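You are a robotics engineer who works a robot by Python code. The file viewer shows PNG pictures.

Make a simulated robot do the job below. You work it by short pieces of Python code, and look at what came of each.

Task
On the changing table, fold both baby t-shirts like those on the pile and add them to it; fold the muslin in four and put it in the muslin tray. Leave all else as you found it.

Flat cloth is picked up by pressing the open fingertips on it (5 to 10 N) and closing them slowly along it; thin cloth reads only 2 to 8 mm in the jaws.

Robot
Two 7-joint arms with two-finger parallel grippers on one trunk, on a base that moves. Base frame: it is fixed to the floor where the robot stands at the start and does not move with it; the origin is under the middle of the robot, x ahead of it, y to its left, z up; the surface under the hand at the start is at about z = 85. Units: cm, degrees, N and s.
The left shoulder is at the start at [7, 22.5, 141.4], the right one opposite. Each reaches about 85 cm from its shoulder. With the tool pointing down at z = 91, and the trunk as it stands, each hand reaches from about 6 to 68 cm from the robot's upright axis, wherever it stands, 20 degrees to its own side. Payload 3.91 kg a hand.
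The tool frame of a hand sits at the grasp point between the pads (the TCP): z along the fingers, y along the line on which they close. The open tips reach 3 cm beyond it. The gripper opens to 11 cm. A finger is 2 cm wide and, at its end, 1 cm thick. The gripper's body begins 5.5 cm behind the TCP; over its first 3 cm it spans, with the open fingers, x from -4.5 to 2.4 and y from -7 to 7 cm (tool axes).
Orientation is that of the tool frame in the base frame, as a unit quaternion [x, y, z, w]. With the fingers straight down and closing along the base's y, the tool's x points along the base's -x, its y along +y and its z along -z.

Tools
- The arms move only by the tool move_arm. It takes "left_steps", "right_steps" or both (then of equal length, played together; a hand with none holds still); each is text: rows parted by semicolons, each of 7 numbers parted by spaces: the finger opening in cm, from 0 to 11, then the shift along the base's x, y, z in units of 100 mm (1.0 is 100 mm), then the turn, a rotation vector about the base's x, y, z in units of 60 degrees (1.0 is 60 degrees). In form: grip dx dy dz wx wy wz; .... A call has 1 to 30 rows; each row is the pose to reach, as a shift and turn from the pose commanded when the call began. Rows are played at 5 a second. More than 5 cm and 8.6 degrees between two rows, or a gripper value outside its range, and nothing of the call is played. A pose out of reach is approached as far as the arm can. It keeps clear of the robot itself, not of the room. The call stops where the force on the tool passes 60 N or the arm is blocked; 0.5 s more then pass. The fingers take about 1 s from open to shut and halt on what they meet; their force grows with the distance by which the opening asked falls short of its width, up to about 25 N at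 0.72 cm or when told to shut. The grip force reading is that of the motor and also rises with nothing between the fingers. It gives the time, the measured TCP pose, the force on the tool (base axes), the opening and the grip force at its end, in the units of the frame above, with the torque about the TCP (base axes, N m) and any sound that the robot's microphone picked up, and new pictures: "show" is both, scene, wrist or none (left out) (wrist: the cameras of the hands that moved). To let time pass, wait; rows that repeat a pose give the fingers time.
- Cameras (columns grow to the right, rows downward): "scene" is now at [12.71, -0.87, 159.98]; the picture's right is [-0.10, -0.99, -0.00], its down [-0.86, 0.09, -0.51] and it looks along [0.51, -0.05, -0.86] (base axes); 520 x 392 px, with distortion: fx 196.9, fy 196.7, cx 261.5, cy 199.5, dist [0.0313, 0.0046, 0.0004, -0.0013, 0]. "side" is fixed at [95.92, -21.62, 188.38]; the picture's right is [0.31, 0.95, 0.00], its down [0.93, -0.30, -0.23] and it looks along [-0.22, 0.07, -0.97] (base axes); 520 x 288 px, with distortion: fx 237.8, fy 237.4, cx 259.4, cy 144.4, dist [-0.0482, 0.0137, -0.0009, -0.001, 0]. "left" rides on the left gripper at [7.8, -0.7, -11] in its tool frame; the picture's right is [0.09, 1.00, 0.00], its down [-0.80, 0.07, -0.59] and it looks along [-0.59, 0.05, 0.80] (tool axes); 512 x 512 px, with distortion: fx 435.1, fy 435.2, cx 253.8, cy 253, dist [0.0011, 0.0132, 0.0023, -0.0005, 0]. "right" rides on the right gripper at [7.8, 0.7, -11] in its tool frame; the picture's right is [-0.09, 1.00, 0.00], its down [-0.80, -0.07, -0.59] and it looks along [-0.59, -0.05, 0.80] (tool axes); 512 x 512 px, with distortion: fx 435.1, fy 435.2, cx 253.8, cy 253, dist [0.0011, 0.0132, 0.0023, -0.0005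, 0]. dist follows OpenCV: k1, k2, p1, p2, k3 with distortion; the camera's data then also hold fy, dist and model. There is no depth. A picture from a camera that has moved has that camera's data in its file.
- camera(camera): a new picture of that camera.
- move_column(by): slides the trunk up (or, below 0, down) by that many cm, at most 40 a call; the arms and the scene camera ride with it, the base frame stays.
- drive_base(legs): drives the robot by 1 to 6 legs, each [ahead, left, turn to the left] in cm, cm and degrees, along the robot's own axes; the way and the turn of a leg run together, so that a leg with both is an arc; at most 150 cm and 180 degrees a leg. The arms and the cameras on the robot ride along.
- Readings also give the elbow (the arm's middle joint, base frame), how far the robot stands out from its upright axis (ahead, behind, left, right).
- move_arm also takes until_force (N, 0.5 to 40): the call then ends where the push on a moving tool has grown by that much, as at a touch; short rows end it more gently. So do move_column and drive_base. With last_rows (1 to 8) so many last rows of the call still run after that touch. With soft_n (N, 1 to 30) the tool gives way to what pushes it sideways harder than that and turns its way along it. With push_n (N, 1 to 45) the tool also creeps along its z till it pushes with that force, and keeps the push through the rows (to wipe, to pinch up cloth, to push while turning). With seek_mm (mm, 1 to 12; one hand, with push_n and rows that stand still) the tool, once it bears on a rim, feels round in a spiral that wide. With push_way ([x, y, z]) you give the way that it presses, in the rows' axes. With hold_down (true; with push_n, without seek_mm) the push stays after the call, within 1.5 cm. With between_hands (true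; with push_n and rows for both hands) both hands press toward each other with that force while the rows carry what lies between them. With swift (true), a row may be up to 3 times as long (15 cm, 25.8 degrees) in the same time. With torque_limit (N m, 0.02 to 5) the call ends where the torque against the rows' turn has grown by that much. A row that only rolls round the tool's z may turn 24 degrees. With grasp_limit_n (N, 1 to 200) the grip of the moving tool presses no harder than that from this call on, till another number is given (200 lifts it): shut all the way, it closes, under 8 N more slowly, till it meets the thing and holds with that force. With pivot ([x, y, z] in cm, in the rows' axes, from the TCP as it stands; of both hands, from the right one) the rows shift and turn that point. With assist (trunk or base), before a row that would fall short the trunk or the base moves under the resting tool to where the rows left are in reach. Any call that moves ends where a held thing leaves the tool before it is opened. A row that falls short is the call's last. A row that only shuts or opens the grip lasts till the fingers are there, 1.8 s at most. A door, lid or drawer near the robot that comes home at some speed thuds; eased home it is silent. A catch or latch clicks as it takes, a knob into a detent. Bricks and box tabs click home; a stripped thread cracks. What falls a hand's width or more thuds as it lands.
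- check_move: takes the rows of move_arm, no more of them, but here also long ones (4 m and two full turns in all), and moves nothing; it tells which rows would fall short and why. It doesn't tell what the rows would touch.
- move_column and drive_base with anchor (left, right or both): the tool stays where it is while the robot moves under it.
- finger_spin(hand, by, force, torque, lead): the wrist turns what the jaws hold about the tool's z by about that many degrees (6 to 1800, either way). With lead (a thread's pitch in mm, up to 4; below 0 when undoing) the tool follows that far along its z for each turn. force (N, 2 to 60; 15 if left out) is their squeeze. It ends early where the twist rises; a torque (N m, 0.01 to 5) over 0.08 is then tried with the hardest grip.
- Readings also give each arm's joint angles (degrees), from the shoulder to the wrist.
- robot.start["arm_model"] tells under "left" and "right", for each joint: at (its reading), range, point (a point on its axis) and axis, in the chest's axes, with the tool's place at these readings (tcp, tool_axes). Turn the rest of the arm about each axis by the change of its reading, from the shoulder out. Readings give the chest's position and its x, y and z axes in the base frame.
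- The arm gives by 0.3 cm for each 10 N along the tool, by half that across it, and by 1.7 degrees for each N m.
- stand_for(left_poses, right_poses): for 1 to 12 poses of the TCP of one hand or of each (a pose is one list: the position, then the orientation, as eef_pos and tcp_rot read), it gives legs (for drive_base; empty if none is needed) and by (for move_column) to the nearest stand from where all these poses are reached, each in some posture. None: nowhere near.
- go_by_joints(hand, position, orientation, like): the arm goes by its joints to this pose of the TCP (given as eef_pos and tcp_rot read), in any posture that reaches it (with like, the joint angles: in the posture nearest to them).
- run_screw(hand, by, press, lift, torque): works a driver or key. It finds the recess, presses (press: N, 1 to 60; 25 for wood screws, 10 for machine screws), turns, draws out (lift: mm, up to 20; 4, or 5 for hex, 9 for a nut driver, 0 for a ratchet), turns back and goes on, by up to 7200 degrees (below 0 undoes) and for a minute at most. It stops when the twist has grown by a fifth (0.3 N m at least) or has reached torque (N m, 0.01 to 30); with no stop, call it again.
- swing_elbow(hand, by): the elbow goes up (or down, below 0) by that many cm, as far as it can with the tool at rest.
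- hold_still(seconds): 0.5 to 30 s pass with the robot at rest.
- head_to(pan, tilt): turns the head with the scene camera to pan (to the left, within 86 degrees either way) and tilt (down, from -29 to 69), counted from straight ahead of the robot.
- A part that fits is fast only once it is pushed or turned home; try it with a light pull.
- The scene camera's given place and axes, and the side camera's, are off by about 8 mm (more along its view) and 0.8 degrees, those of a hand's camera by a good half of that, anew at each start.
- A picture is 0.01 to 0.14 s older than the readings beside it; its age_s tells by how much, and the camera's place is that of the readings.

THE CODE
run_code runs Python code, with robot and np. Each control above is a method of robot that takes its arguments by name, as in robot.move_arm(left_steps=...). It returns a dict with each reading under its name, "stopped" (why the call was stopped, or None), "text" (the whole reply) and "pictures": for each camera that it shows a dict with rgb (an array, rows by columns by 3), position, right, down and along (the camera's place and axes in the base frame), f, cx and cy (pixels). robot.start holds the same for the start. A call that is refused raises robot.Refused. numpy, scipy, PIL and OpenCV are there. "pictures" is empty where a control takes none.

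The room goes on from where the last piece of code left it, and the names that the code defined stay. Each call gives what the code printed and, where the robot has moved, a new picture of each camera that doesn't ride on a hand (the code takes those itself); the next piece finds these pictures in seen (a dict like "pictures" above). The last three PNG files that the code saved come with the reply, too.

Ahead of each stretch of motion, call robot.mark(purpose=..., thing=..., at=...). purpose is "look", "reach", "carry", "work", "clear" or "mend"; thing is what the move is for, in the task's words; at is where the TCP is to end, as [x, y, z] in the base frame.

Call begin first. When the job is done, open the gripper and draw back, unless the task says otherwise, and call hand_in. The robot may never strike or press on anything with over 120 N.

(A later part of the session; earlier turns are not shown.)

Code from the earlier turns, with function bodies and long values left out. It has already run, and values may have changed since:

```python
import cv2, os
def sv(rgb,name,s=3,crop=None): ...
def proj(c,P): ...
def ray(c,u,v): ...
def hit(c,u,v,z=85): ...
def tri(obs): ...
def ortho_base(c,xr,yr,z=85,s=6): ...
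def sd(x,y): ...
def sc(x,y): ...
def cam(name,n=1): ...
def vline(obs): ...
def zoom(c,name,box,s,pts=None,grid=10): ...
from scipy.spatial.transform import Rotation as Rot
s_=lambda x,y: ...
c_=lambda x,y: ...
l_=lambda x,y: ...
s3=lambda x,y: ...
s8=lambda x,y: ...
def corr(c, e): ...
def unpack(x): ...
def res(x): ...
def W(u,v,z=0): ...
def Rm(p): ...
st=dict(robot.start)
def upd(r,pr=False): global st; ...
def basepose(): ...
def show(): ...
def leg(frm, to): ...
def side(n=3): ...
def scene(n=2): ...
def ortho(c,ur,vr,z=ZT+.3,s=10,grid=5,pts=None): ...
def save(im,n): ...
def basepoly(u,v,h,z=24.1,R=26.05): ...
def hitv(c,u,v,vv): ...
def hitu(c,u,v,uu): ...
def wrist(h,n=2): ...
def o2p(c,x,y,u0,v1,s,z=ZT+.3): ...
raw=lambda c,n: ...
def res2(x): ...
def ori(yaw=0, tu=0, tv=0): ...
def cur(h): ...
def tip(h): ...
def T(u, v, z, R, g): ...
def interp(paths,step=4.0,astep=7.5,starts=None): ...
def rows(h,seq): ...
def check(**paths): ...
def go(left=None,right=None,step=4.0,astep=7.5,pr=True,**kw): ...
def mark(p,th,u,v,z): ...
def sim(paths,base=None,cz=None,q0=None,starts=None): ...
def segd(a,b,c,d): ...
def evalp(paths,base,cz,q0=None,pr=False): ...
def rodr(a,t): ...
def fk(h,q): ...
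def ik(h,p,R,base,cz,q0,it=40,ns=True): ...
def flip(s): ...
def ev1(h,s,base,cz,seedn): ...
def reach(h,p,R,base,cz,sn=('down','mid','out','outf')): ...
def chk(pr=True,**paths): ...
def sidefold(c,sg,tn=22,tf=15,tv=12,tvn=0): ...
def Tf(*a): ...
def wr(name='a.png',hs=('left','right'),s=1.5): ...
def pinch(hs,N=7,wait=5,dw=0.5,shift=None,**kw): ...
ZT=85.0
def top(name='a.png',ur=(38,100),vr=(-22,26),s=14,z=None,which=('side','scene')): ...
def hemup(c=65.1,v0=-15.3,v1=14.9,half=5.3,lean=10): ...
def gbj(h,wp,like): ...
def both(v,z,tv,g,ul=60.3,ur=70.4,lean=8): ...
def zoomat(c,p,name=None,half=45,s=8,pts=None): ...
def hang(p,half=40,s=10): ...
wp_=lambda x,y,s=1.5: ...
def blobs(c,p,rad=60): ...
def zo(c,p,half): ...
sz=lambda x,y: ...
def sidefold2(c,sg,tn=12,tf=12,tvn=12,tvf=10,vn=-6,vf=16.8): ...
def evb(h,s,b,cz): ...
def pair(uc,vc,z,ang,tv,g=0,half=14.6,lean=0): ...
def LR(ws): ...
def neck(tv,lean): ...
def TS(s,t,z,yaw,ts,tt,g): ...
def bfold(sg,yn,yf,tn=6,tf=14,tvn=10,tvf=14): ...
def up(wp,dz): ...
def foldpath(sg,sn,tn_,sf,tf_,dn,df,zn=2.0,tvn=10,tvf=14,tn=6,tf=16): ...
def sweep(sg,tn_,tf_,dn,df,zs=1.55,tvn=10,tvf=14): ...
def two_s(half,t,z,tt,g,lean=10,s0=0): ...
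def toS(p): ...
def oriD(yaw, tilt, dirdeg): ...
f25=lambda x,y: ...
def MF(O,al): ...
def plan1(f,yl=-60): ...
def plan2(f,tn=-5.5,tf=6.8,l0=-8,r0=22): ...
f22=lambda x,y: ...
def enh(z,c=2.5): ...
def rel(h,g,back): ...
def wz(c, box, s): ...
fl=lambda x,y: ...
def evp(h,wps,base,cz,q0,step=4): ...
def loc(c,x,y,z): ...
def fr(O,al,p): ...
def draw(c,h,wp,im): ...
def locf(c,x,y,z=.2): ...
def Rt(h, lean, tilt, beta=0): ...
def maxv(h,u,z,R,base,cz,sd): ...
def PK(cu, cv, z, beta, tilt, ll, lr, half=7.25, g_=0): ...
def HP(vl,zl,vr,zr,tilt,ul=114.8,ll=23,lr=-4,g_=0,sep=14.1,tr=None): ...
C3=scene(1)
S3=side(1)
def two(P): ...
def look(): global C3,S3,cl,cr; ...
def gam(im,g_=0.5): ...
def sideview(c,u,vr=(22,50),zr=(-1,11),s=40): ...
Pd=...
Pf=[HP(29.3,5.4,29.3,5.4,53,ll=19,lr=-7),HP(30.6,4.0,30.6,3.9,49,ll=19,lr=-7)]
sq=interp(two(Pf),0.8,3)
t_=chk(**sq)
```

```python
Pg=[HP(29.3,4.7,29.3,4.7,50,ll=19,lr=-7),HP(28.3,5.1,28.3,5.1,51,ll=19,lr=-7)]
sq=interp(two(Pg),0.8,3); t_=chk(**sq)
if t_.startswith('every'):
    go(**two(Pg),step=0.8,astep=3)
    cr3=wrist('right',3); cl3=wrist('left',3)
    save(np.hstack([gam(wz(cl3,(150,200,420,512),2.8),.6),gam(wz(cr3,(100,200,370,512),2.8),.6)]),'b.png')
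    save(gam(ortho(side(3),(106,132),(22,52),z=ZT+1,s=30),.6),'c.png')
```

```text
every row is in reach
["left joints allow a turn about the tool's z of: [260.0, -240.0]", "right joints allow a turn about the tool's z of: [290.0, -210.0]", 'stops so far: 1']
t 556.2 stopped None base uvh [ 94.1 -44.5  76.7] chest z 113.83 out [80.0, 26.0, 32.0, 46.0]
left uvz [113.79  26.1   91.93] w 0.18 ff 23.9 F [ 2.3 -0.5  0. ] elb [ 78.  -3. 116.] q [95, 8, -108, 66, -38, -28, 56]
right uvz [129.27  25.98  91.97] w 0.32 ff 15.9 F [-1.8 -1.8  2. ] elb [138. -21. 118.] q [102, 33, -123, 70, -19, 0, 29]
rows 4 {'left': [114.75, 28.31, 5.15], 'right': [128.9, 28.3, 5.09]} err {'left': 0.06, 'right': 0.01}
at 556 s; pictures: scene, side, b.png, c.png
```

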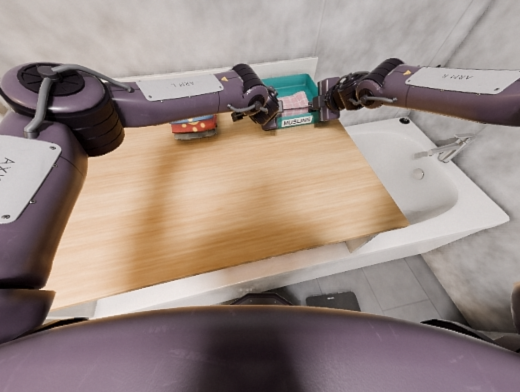

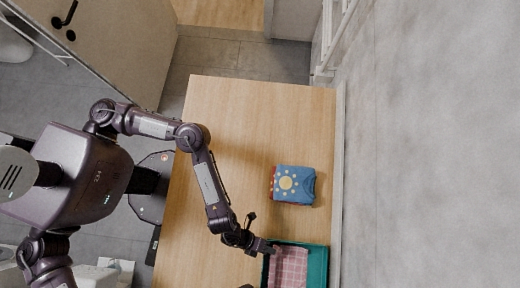

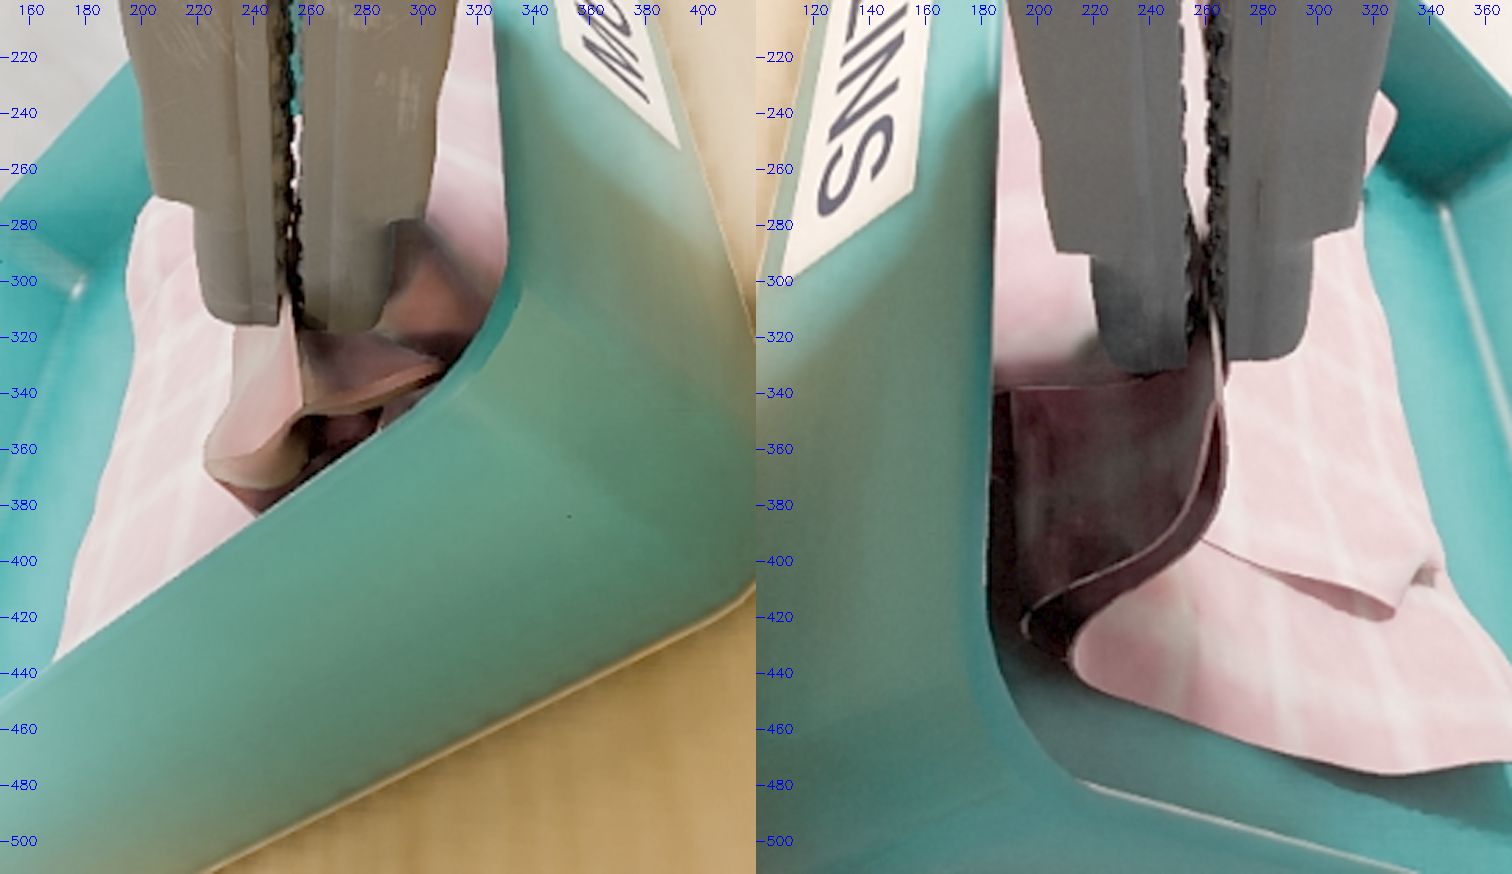

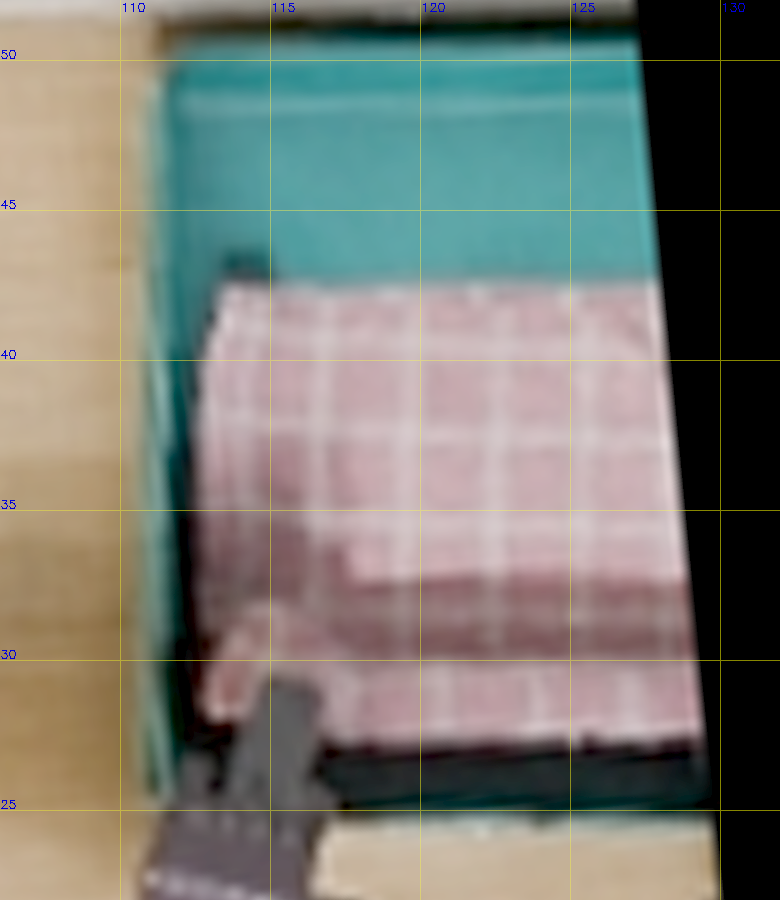

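```python
Pp=[HP(30,9,30,8.8,58,ll=20,lr=-6),HP(34,12.6,34,12.2,67,ll=21,lr=-5),HP(37.8,12.4,38,12.0,72,ll=22,lr=-4)]
sq=interp(two(Pp),1.0,4); t_=chk(**sq)
def look2():
    global cr3,cl3
    cr3=wrist('right',2); cl3=wrist('left',2)
    save(np.hstack([gam(wz(cl3,(200,200,512,512),2.4),.6),gam(wz(cr3,(0,200,312,512),2.4),.6)]),'b.png')
    save(gam(ortho(side(3),(106,132),(22,52),z=ZT+1,s=24),.6),'c.png')
if t_.startswith('every'):
    mark('carry','muslin (lay it in the muslin tray)',121.8,31,4.5)
    go(**two(Pp),step=[1.5,1.5,0.8],astep=4)
    look2()
```

```text
every row is in reach
["left joints allow a turn about the tool's z of: [240.0, -240.0]", "right joints allow a turn about the tool's z of: [300.0, -220.0]", 'stops so far: 1']
t 559.4 stopped None base uvh [ 94.1 -44.5  76.7] chest z 113.98 out [89.0, 26.0, 31.0, 40.0]
left uvz [113.71  35.18  98.24] w 0.18 ff 24.1 F [3.3 2.2 1.5] elb [ 80.  -3. 116.] q [96, 4, -118, 52, -14, -28, 43]
right uvz [129.1   35.19  97.94] w 0.32 ff 15.6 F [-1.1 -2.9  2.4] elb [134. -18. 115.] q [94, 23, -120, 50, -1, -5, 25]
rows 12 {'left': [114.82, 37.83, 12.37], 'right': [128.89, 38.04, 12.03]} err {'left': 0.04, 'right': 0.04}
at 560 s; pictures: scene, side, b.png, c.png
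```

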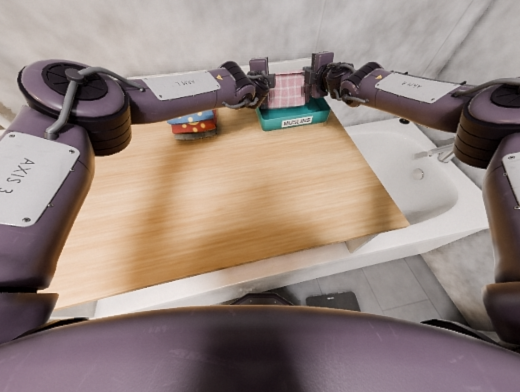

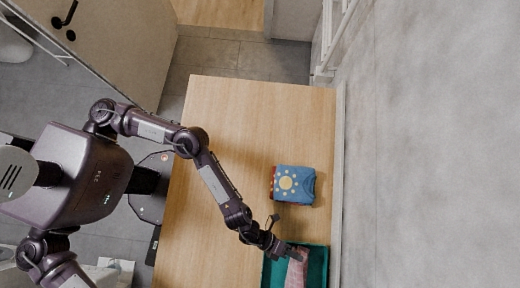

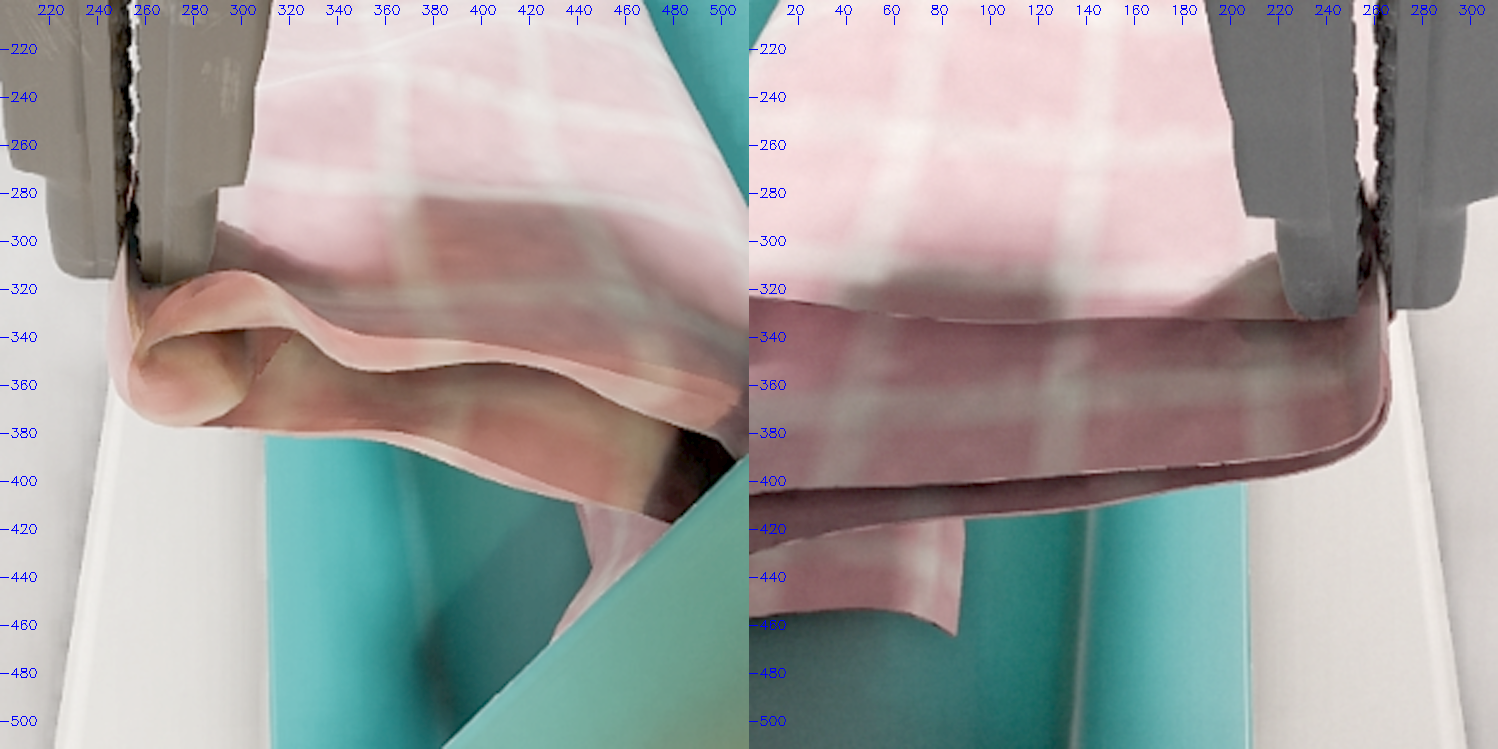

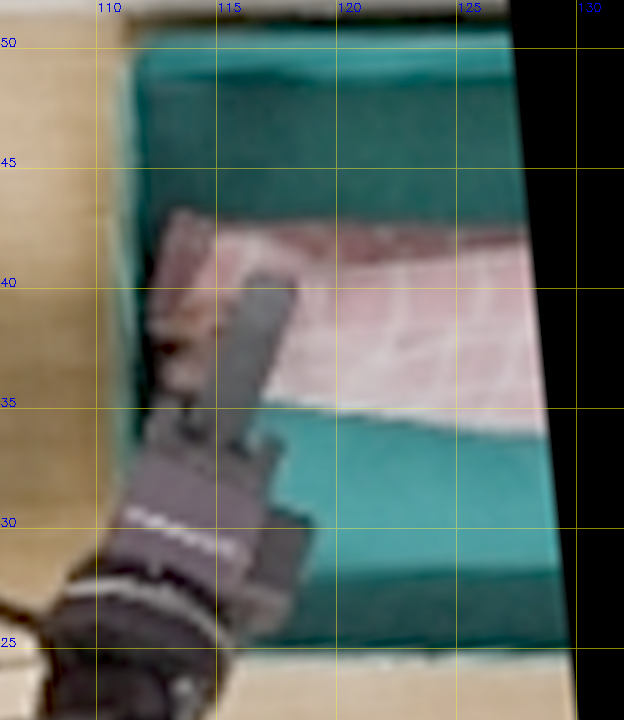

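```python
Pp=[HP(41,14.6,41,14.3,76,ll=24,lr=-3),HP(44.2,15.3,43.1,15.0,78,ll=26,lr=-1)]
sq=interp(two(Pp),0.8,4); t_=chk(**sq)
if t_.startswith('every'):
    go(**two(Pp),step=[1.2,0.8],astep=4)
    look2()
    C3=scene(2); save(gam(zoomat(C3,np.array([121,42,ZT+6]),half=36,s=11),.7),'a.png')
```

```text
every row is in reach
["left joints allow a turn about the tool's z of: [230.0, -310.0]", "right joints allow a turn about the tool's z of: [360.0, -220.0]", 'stops so far: 1']
t 562.0 stopped None base uvh [ 94.1 -44.5  76.7] chest z 113.98 out [94.0, 26.0, 29.0, 30.0]
left uvz [113.6   42.02 100.76] w 0.18 ff 24.2 F [ 5.2  1.5 -1.4] elb [ 87.  -6. 111.] q [86, -9, -121, 14, -3, -6, 35]
right uvz [128.92  40.63 100.56] w 0.32 ff 15.4 F [-1.  -2.8  1.6] elb [125. -14. 111.] q [86, 5, -117, 16, 0, 3, 25]
rows 9 {'left': [114.97, 44.62, 15.2], 'right': [128.94, 43.56, 14.92]} err {'left': 0.47, 'right': 0.48}
at 562 s; pictures: scene, side, b.png, c.png, a.png
```

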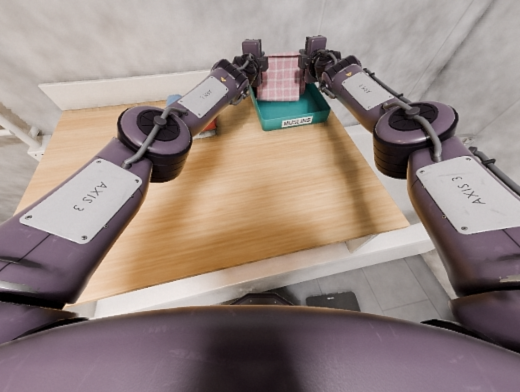

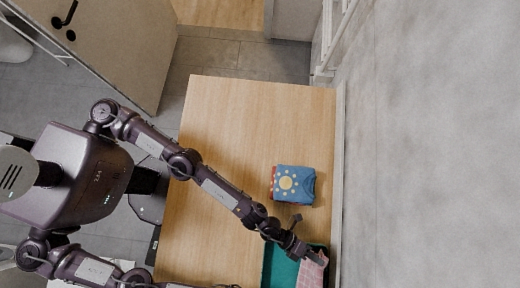

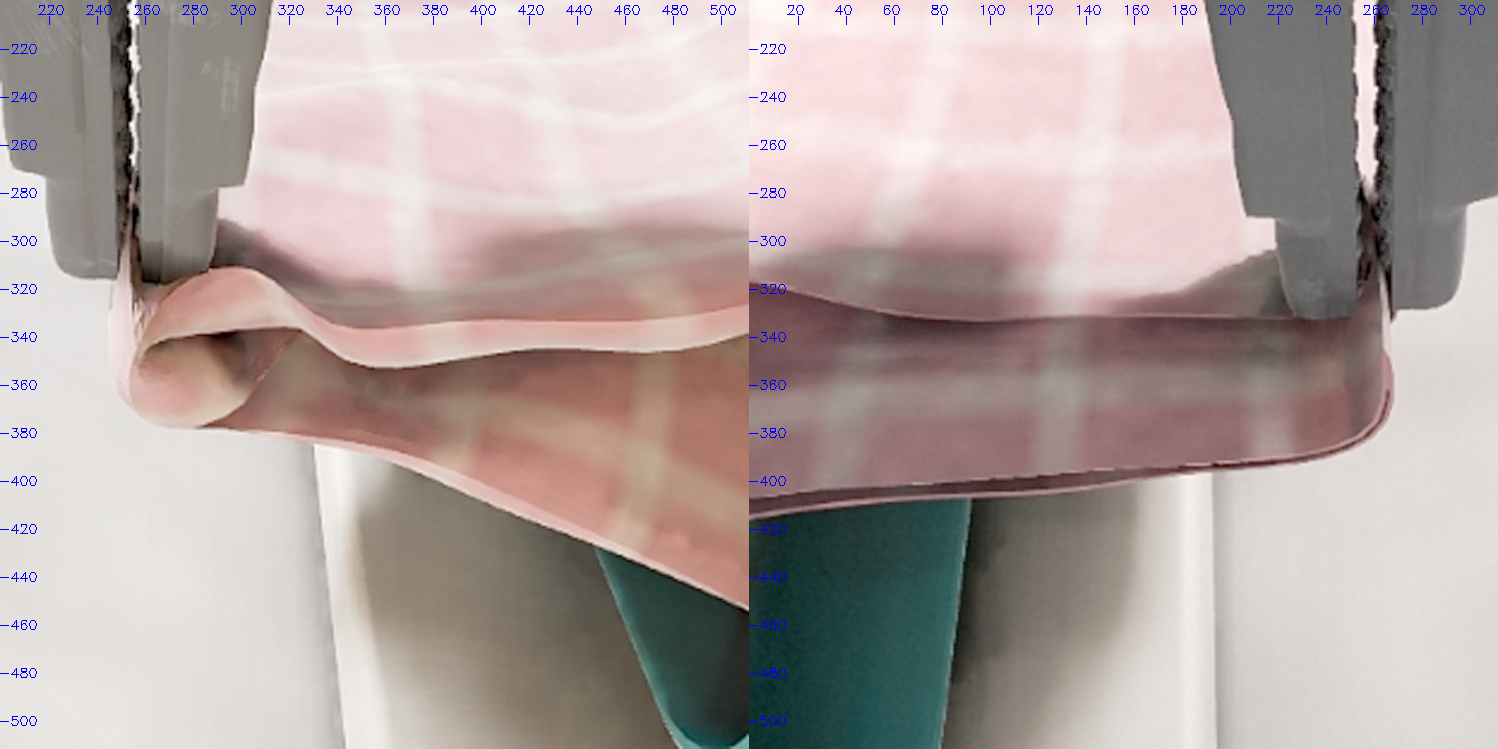

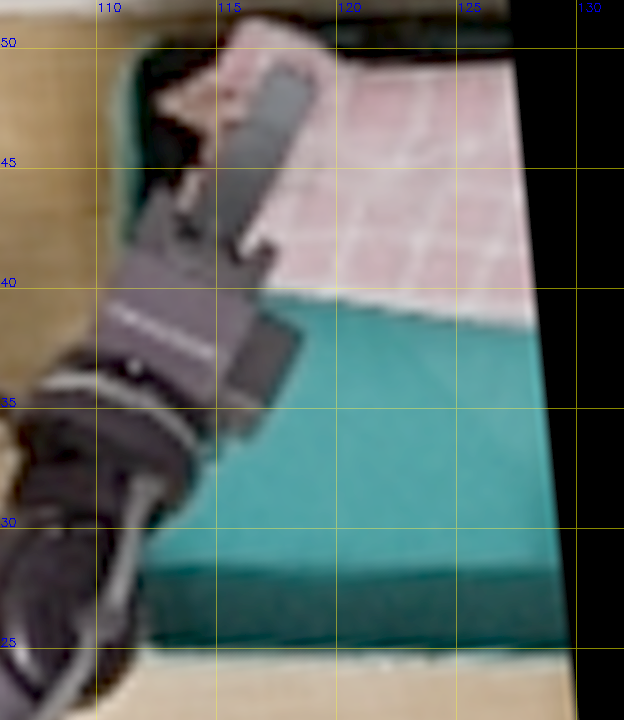

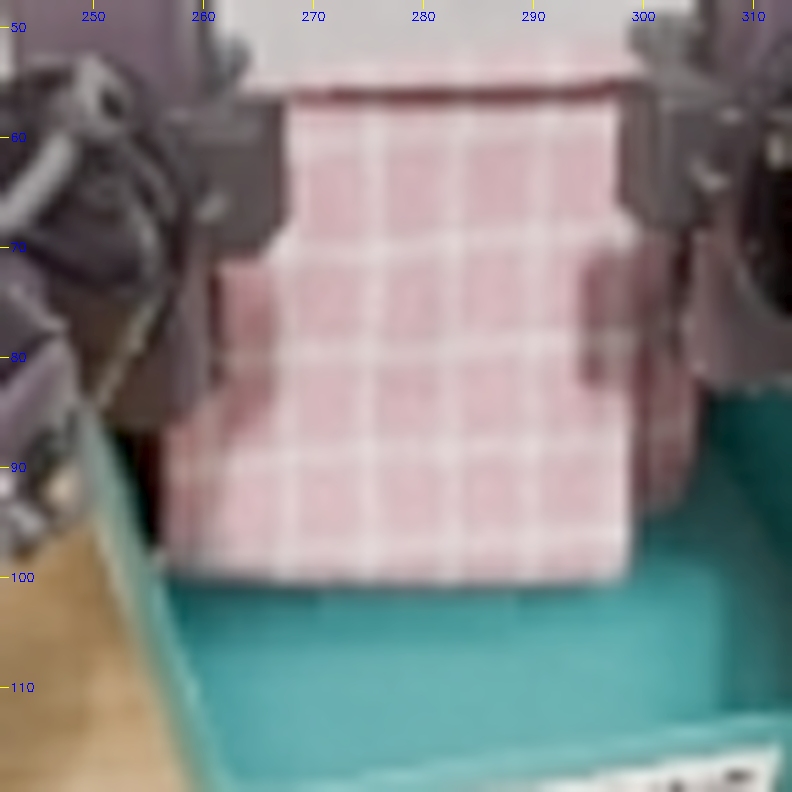

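```python
Pd=[HP(40.5,16.2,40.3,15.9,77,ll=24,lr=-3),HP(37,15.5,37,15.0,73),HP(33,12.9,33,12.4,66,ll=21,lr=-5),HP(29.8,9.6,29.8,9.4,60,ll=20,lr=-6),HP(27.9,6.6,27.9,6.5,53,ll=19,lr=-7)]
sq=interp(two(Pd),1.5,5); t_=chk(**sq)
if t_.startswith('every'):
    go(**two(Pd),step=1.5,astep=5)
    cr3=wrist('right',3); cl3=wrist('left',3)
    save(np.hstack([gam(wz(cl3,(150,200,420,512),2.8),.6),gam(wz(cr3,(100,200,370,512),2.8),.6)]),'b.png')
    save(gam(ortho(side(3),(106,132),(22,52),z=ZT+1,s=24),.6),'c.png')
```

```text
every row is in reach
["left joints allow a turn about the tool's z of: [260.0, -250.0]", "right joints allow a turn about the tool's z of: [280.0, -210.0]", 'stops so far: 1']
t 565.8 stopped None base uvh [ 94.1 -44.5  76.7] chest z 113.95 out [79.0, 26.0, 33.0, 47.0]
left uvz [113.68  25.16  93.39] w 0.18 ff 23.8 F [ 3.6  1.8 -0.2] elb [ 77.  -3. 116.] q [95, 10, -106, 70, -39, -33, 55]
right uvz [129.21  25.06  93.36] w 0.32 ff 16.2 F [-1.2 -1.2  4.1] elb [139. -23. 119.] q [104, 36, -123, 74, -18, -2, 28]
rows 16 {'left': [114.65, 27.43, 6.7], 'right': [128.84, 27.44, 6.58]} err {'left': 0.51, 'right': 0.47}
at 566 s; pictures: scene, side, b.png, c.png
```

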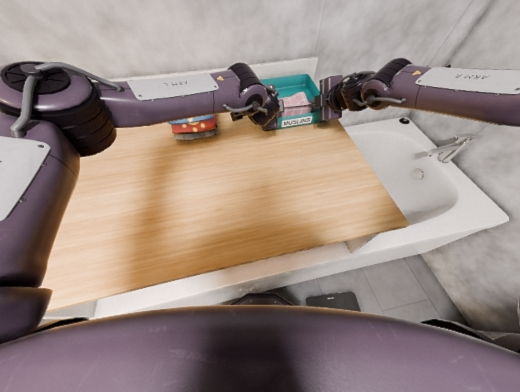

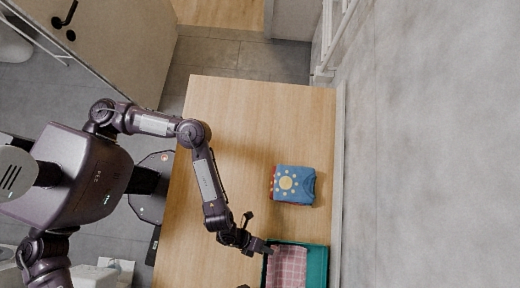

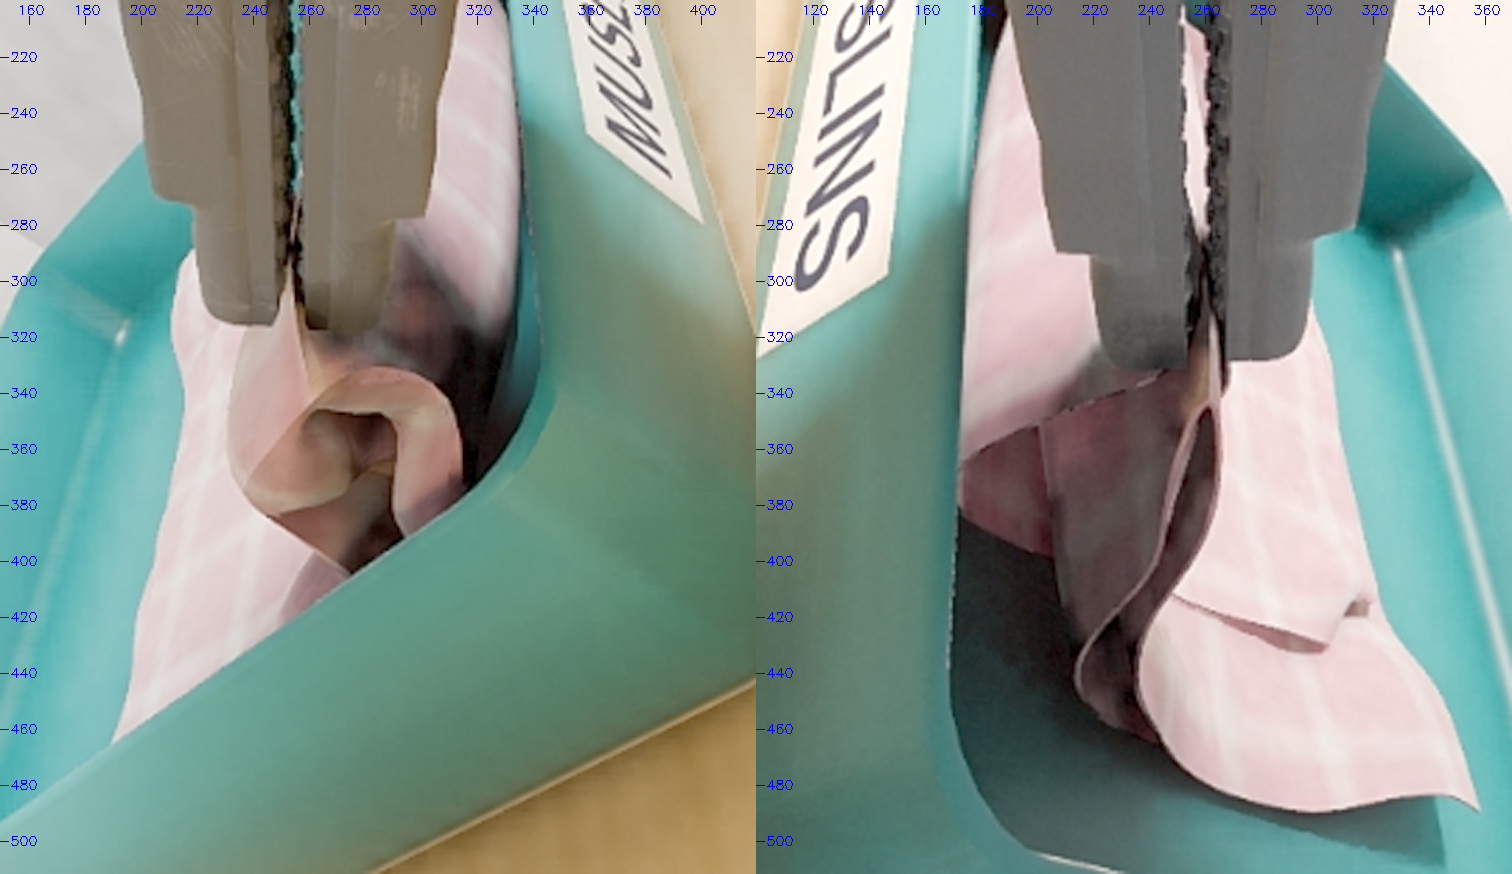

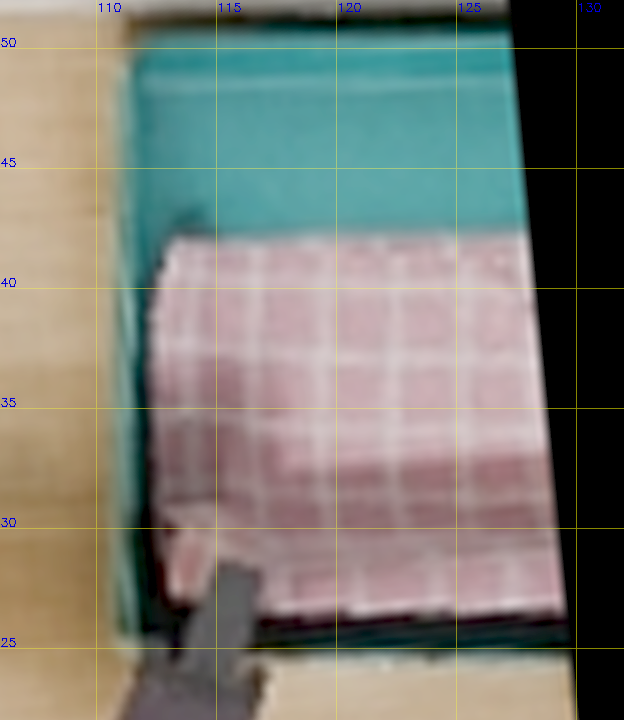

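```python
def rel2(h,g_=2.0):
    p,R=cur(h); y=R.apply([0,1,0]); y=y if y[2]>0 else -y; a=R.apply([0,0,1])
    return [(p+y*g_/5,R,g_),(p+y*g_/3,R,g_),(p+y*g_/3,R,g_),(p+y*g_/3-a*1.5,R,g_),(p+y*g_/3-a*3.2,R,g_),(p+y*g_/3-a*6,R,g_)]
Lr,Rr=rel2('left'),rel2('right')
t_=chk(left=Lr,right=Rr)
if t_.startswith('every'):
    mark('clear','muslin',121.8,23,10.5)
    go(left=Lr,right=Rr,step=3)
    cr3=wrist('right',2); cl3=wrist('left',2)
    save(np.hstack([gam(wz(cl3,(100,170,420,512),2.4),.6),gam(wz(cr3,(100,170,420,512),2.4),.6)]),'b.png')
    save(gam(ortho(side(3),(106,132),(20,52),z=ZT+1,s=24),.6),'c.png')
```

```text
every row is in reach
["left joints allow a turn about the tool's z of: [270.0, -260.0]", "right joints allow a turn about the tool's z of: [270.0, -210.0]", 'stops so far: 1']
t 568.1 stopped None base uvh [ 94.1 -44.5  76.7] chest z 114.04 out [75.0, 26.0, 36.0, 51.0]
left uvz [111.87  21.16  97.31] w 2.0 ff 0.0 F [1.5 0.6 0.4] elb [ 74.  -3. 118.] q [99, 16, -102, 83, -48, -36, 62]
right uvz [129.92  20.53  97.57] w 2.02 ff 0.0 F [ 2.1 -2.8  2. ] elb [142. -27. 121.] q [112, 46, -124, 88, -23, -5, 28]
rows 6 {'left': [112.85, 23.43, 10.62], 'right': [129.55, 22.92, 10.79]} err {'left': 0.22, 'right': 0.19}
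at 568 s; pictures: scene, side, b.png, c.png
```

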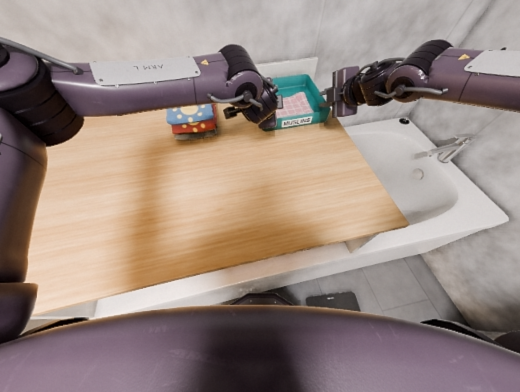

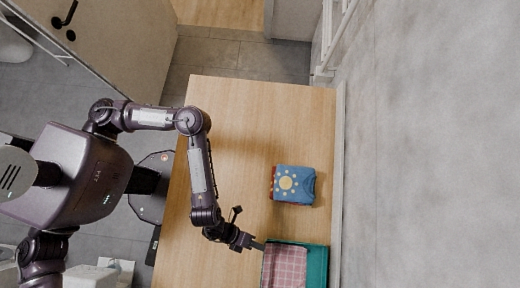

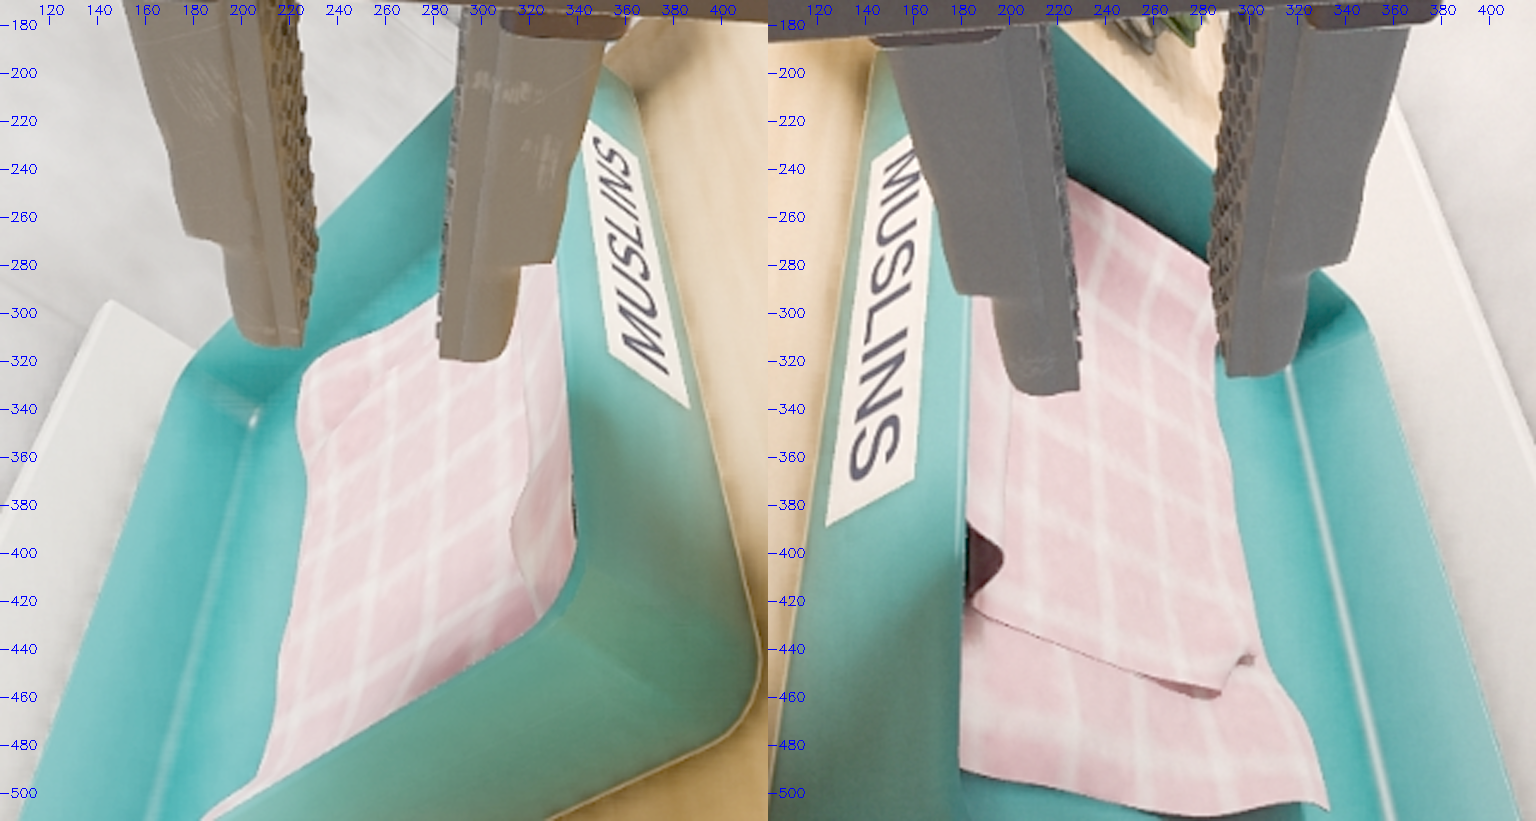

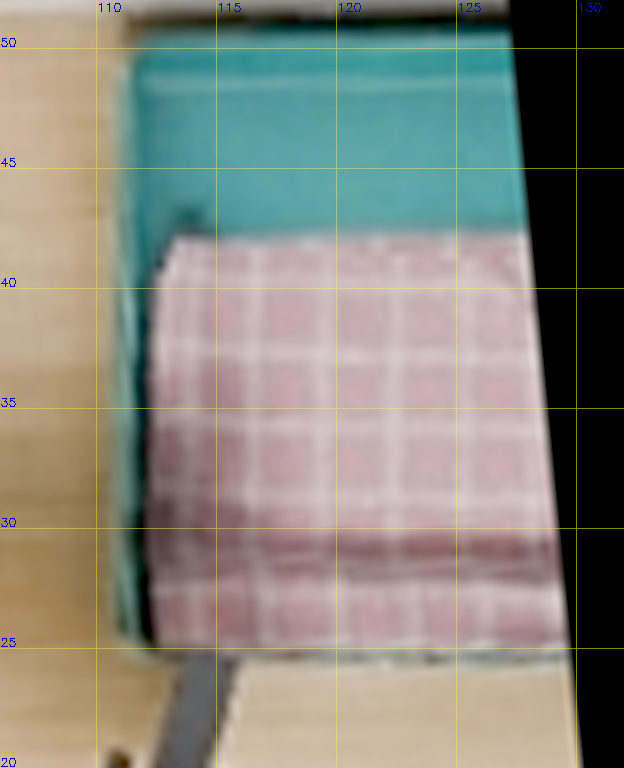

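```python
b=basepose()
def RP(u,v,z,tilt,g_=7): return T(u,v,z,ori(180,0,tilt),g_)
print(ori(180,0,45).apply([1,0,0]).round(2))
for hd in (86,90,93):
    for cz_ in (106,110,114):
        print(hd,cz_,[ (tl,maxv('right',121.5,1.2,ori(180,0,tl),(b[0],b[1],hd),cz_,[95,25,-122,55,-20,0,-62])) for tl in (40,44,48,52)])
def clear(v,z,tl):
    d=np.array([24.9-v,4.9-z]); t_=np.radians(tl); return round(-(d[0]*np.sin(t_)-d[1]*np.cos(t_)),1), round(-d[0]*np.cos(t_)-d[1]*np.sin(t_),1)
for v,tl in ((35,40),(35.5,42),(36,43),(36.5,44),(38.5,47),(39,48),(39.5,50)): print(v,tl,clear(v,1.2,tl))
```

```text
[0.   0.71 0.71]
86 106 [(40, 39), (44, 40), (48, 41), (52, 43)]
86 110 [(40, 39), (44, 40), (48, 41), (52, 42)]
86 114 [(40, 38), (44, 40), (48, 41), (52, 42)]
90 106 [(40, 40), (44, 42), (48, 43), (52, 44)]
90 110 [(40, 40), (44, 42), (48, 43), (52, 44)]
90 114 [(40, 40), (44, 41), (48, 42), (52, 43)]
93 106 [(40, 41), (44, 43), (48, 44), (52, 45)]
93 110 [(40, 41), (44, 43), (48, 44), (52, 45)]
93 114 [(40, 41), (44, 42), (48, 43), (52, 44)]
35 40 (np.float64(9.3), np.float64(5.4))
35.5 42 (np.float64(9.8), np.float64(5.4))
36 43 (np.float64(10.3), np.float64(5.6))
36.5 44 (np.float64(10.7), np.float64(5.8))
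38.5 47 (np.float64(12.5), np.float64(6.6))
39 48 (np.float64(13.0), np.float64(6.7))
39.5 50 (np.float64(13.6), np.float64(6.6))
at 568 s; pictures: none, as the robot has not moved
```

```python
Rz=Rot.from_rotvec([0,0,np.radians(-7.3)])
wl=[T(101,2,22,Rt('left',15,35),6)]
wrr=[T(130.5,24.5,12.5,ori(180,0,0)*Rot.identity() if False else Rot.from_rotvec([np.radians(47),0,0])*ori(130,0,0),4),T(131.6,28.8,9.5,Rz*ori(180,0,42),8)]
wl=[T(107,13,17,Rt('left',17,44),4),wl[0]]
sq=interp({'left':wl,'right':wrr},3.5,7.5); print(len(sq['left'])); t_=chk(**sq)
if t_.startswith('every'):
    mark('reach','muslin (slide it off the tray wall)',122,35.5,1.2)
    go(left=wl,right=wrr,step=3.5)
    bp=basepose(); upd(robot.drive_base(legs=[leg(bp,(bp[0],bp[1],84))]),1)
    print(basepose(),tip('right'),tip('left'))
    cr3=wrist('right',2); save(cv2.resize(gam(cr3['rgb'][::-1,::-1],.7),None,fx=2,fy=2,interpolation=cv2.INTER_CUBIC),'b.png')
```

```text
13
every row is in reach
["left joints allow a turn about the tool's z of: [280.0, -70.0]", "right joints allow a turn about the tool's z of: [360.0, -130.0]", 'stops so far: 1']
t 571.9 stopped None base uvh [ 94.1 -44.5  76.7] chest z 114.02 out [81.0, 26.0, 42.0, 41.0]
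left uvz [100.2    0.46 109.34] w 5.98 ff 0.2 F [ 0.6 -0.4  0.7] elb [ 65. -13. 135.] q [141, 30, -104, 125, -70, 5, 106]
right uvz [131.39  26.85  96.67] w 8.03 ff 0.2 F [ 0.5 -0.9  3.1] elb [134. -19. 122.] q [109, 23, -126, 60, -39, 4, -50]
rows 13 {'left': [100.98, 2.12, 21.96], 'right': [131.66, 28.83, 9.43]} err {'left': 0.13, 'right': 0.09}
t 573.0 stopped None base uvh [ 94.4 -44.4  83.8] chest z 114.02 out [81.0, 26.0, 42.0, 41.0]
left uvz [ 94.8    0.83 109.4 ] w 5.98 ff 0.1 F [1.5 1.2 0.4] elb [ 61. -17. 135.] q [141, 30, -104, 125, -70, 5, 106]
right uvz [122.45  30.89  96.65] w 8.03 ff 0.0 F [ 0.7 -1.6  2.7] elb [130. -14. 122.] q [109, 23, -126, 60, -39, 4, -50]
(np.float64(94.3816507033602), np.float64(-44.447232877974606), np.float64(83.83)) [122.46520449  32.89215448  94.41246913] [ 95.36686917   2.57358543 107.02285794]
at 573 s; pictures: scene, side, b.png
```

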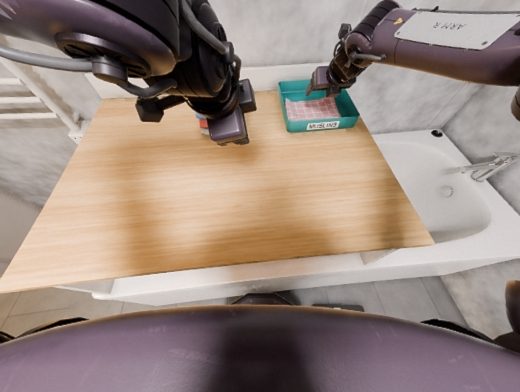

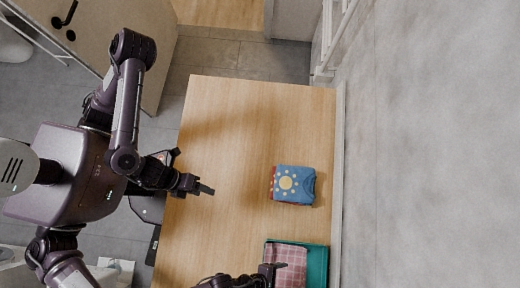

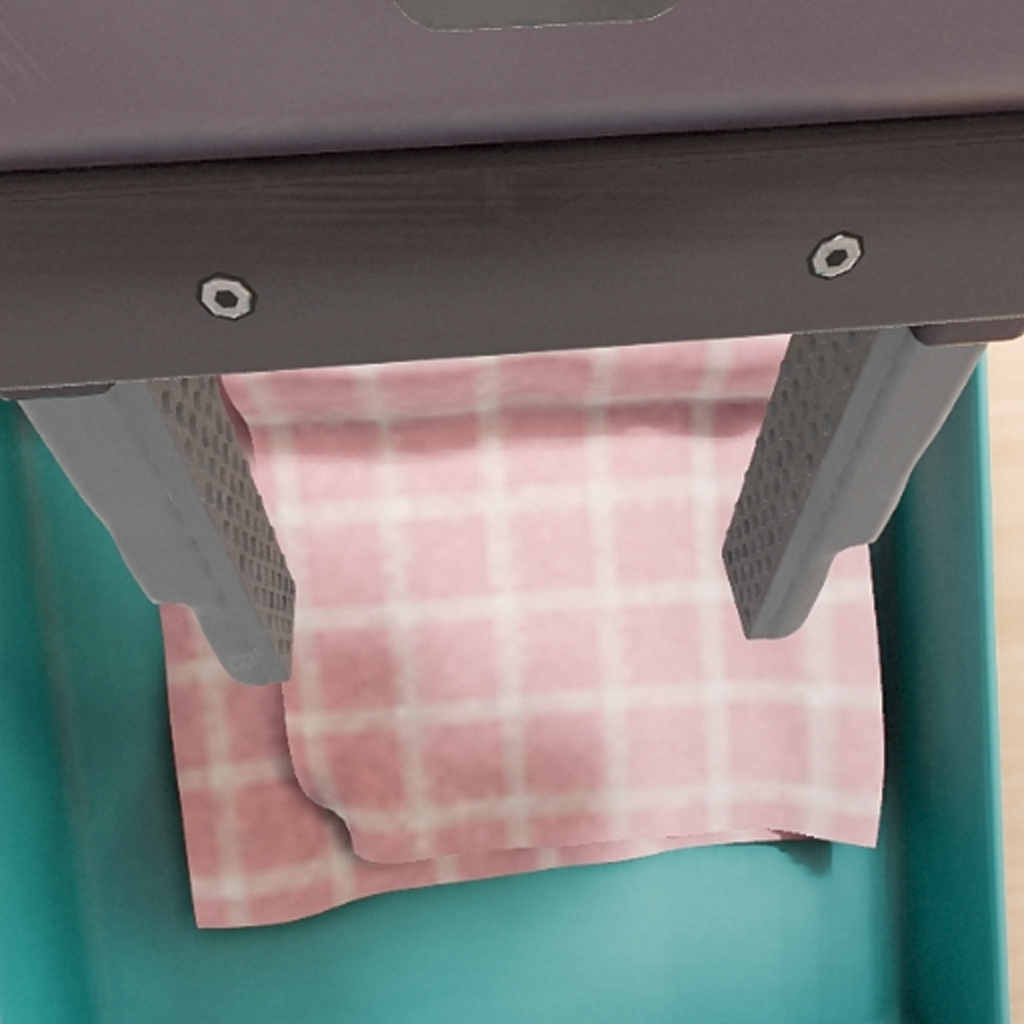

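```python
save(gam(ortho(cr3,(108,138),(22,50),z=ZT+.8,s=26),.7),'c.png')
A_=[RP(121.4,35.6,4.5,43,8),RP(121.4,35.8,2.1,43,8)]
sq=interp({'right':A_+[RP(121.4,35.8,1.1,43,8),RP(121.4,38.9,1.1,44,8)]},1.5); t_=chk(**sq)
if t_.startswith('every'):
    go(right=A_,step=[2.5,1.0])
    F0=np.array(st['right_force']); print(F0)
    p,R=cur('right')
    r=upd(robot.move_arm(right_steps=rows('right',[(p-[0,0,.15*i],R,8) for i in range(1,9)]),until_force=5),1)
    print(tip('right')-[0,0,ZT], r['stopped'])
    cr3=wrist('right',1); save(cv2.resize(gam(cr3['rgb'][::-1,::-1],.7),None,fx=1.6,fy=1.6,interpolation=cv2.INTER_CUBIC),'b.png')
```

```text
every row is in reach
["right joints allow a turn about the tool's z of: [360.0, -130.0]", 'stops so far: 1']
t 574.6 stopped None base uvh [ 94.4 -44.4  83.8] chest z 114.02 out [84.0, 26.0, 42.0, 37.0]
left uvz [ 94.64   0.88 109.38] w 5.98 ff 0.1 F [0.2 0.2 0.1] elb [ 61. -17. 135.] q [141, 30, -104, 125, -70, 5, 106]
right uvz [121.26  33.83  89.3 ] w 8.03 ff 0.1 F [ 1.7 -1.   3.6] elb [127. -12. 117.] q [98, 16, -126, 46, -31, 4, -52]
rows 6 {'right': [121.27, 35.88, 2.11]} err {'right': 0.16}
[ 1.1 -1.6  3.6]
t 577.0 stopped stopped in row 8 (right hand): the force on the tool changed by as much as was asked; the commanded pose now lies on the row's line, as far along as the tool got base uvh [ 94.4 -44.4  83.8] chest z 113.93 out [84.0, 26.0, 42.0, 37.0]
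left uvz [ 94.64   0.86 109.38] w 5.98 ff 0.0 F [0.5 0.6 0.5] elb [ 61. -17. 135.] q [141, 30, -104, 125, -70, 5, 106]
right uvz [121.25  33.81  88.57] w 8.03 ff 0.1 F [ 1.5 -0.5  5.5] elb [127. -12. 116.] q [96, 17, -123, 46, -32, 2, -54]
[121.25240002  35.87865919   1.39786864] stopped in row 8 (right hand): the force on the tool changed by as much as was asked; the commanded pose now lies on the row's line, as far along as the tool got
at 577 s; pictures: scene, side, c.png, b.png
```

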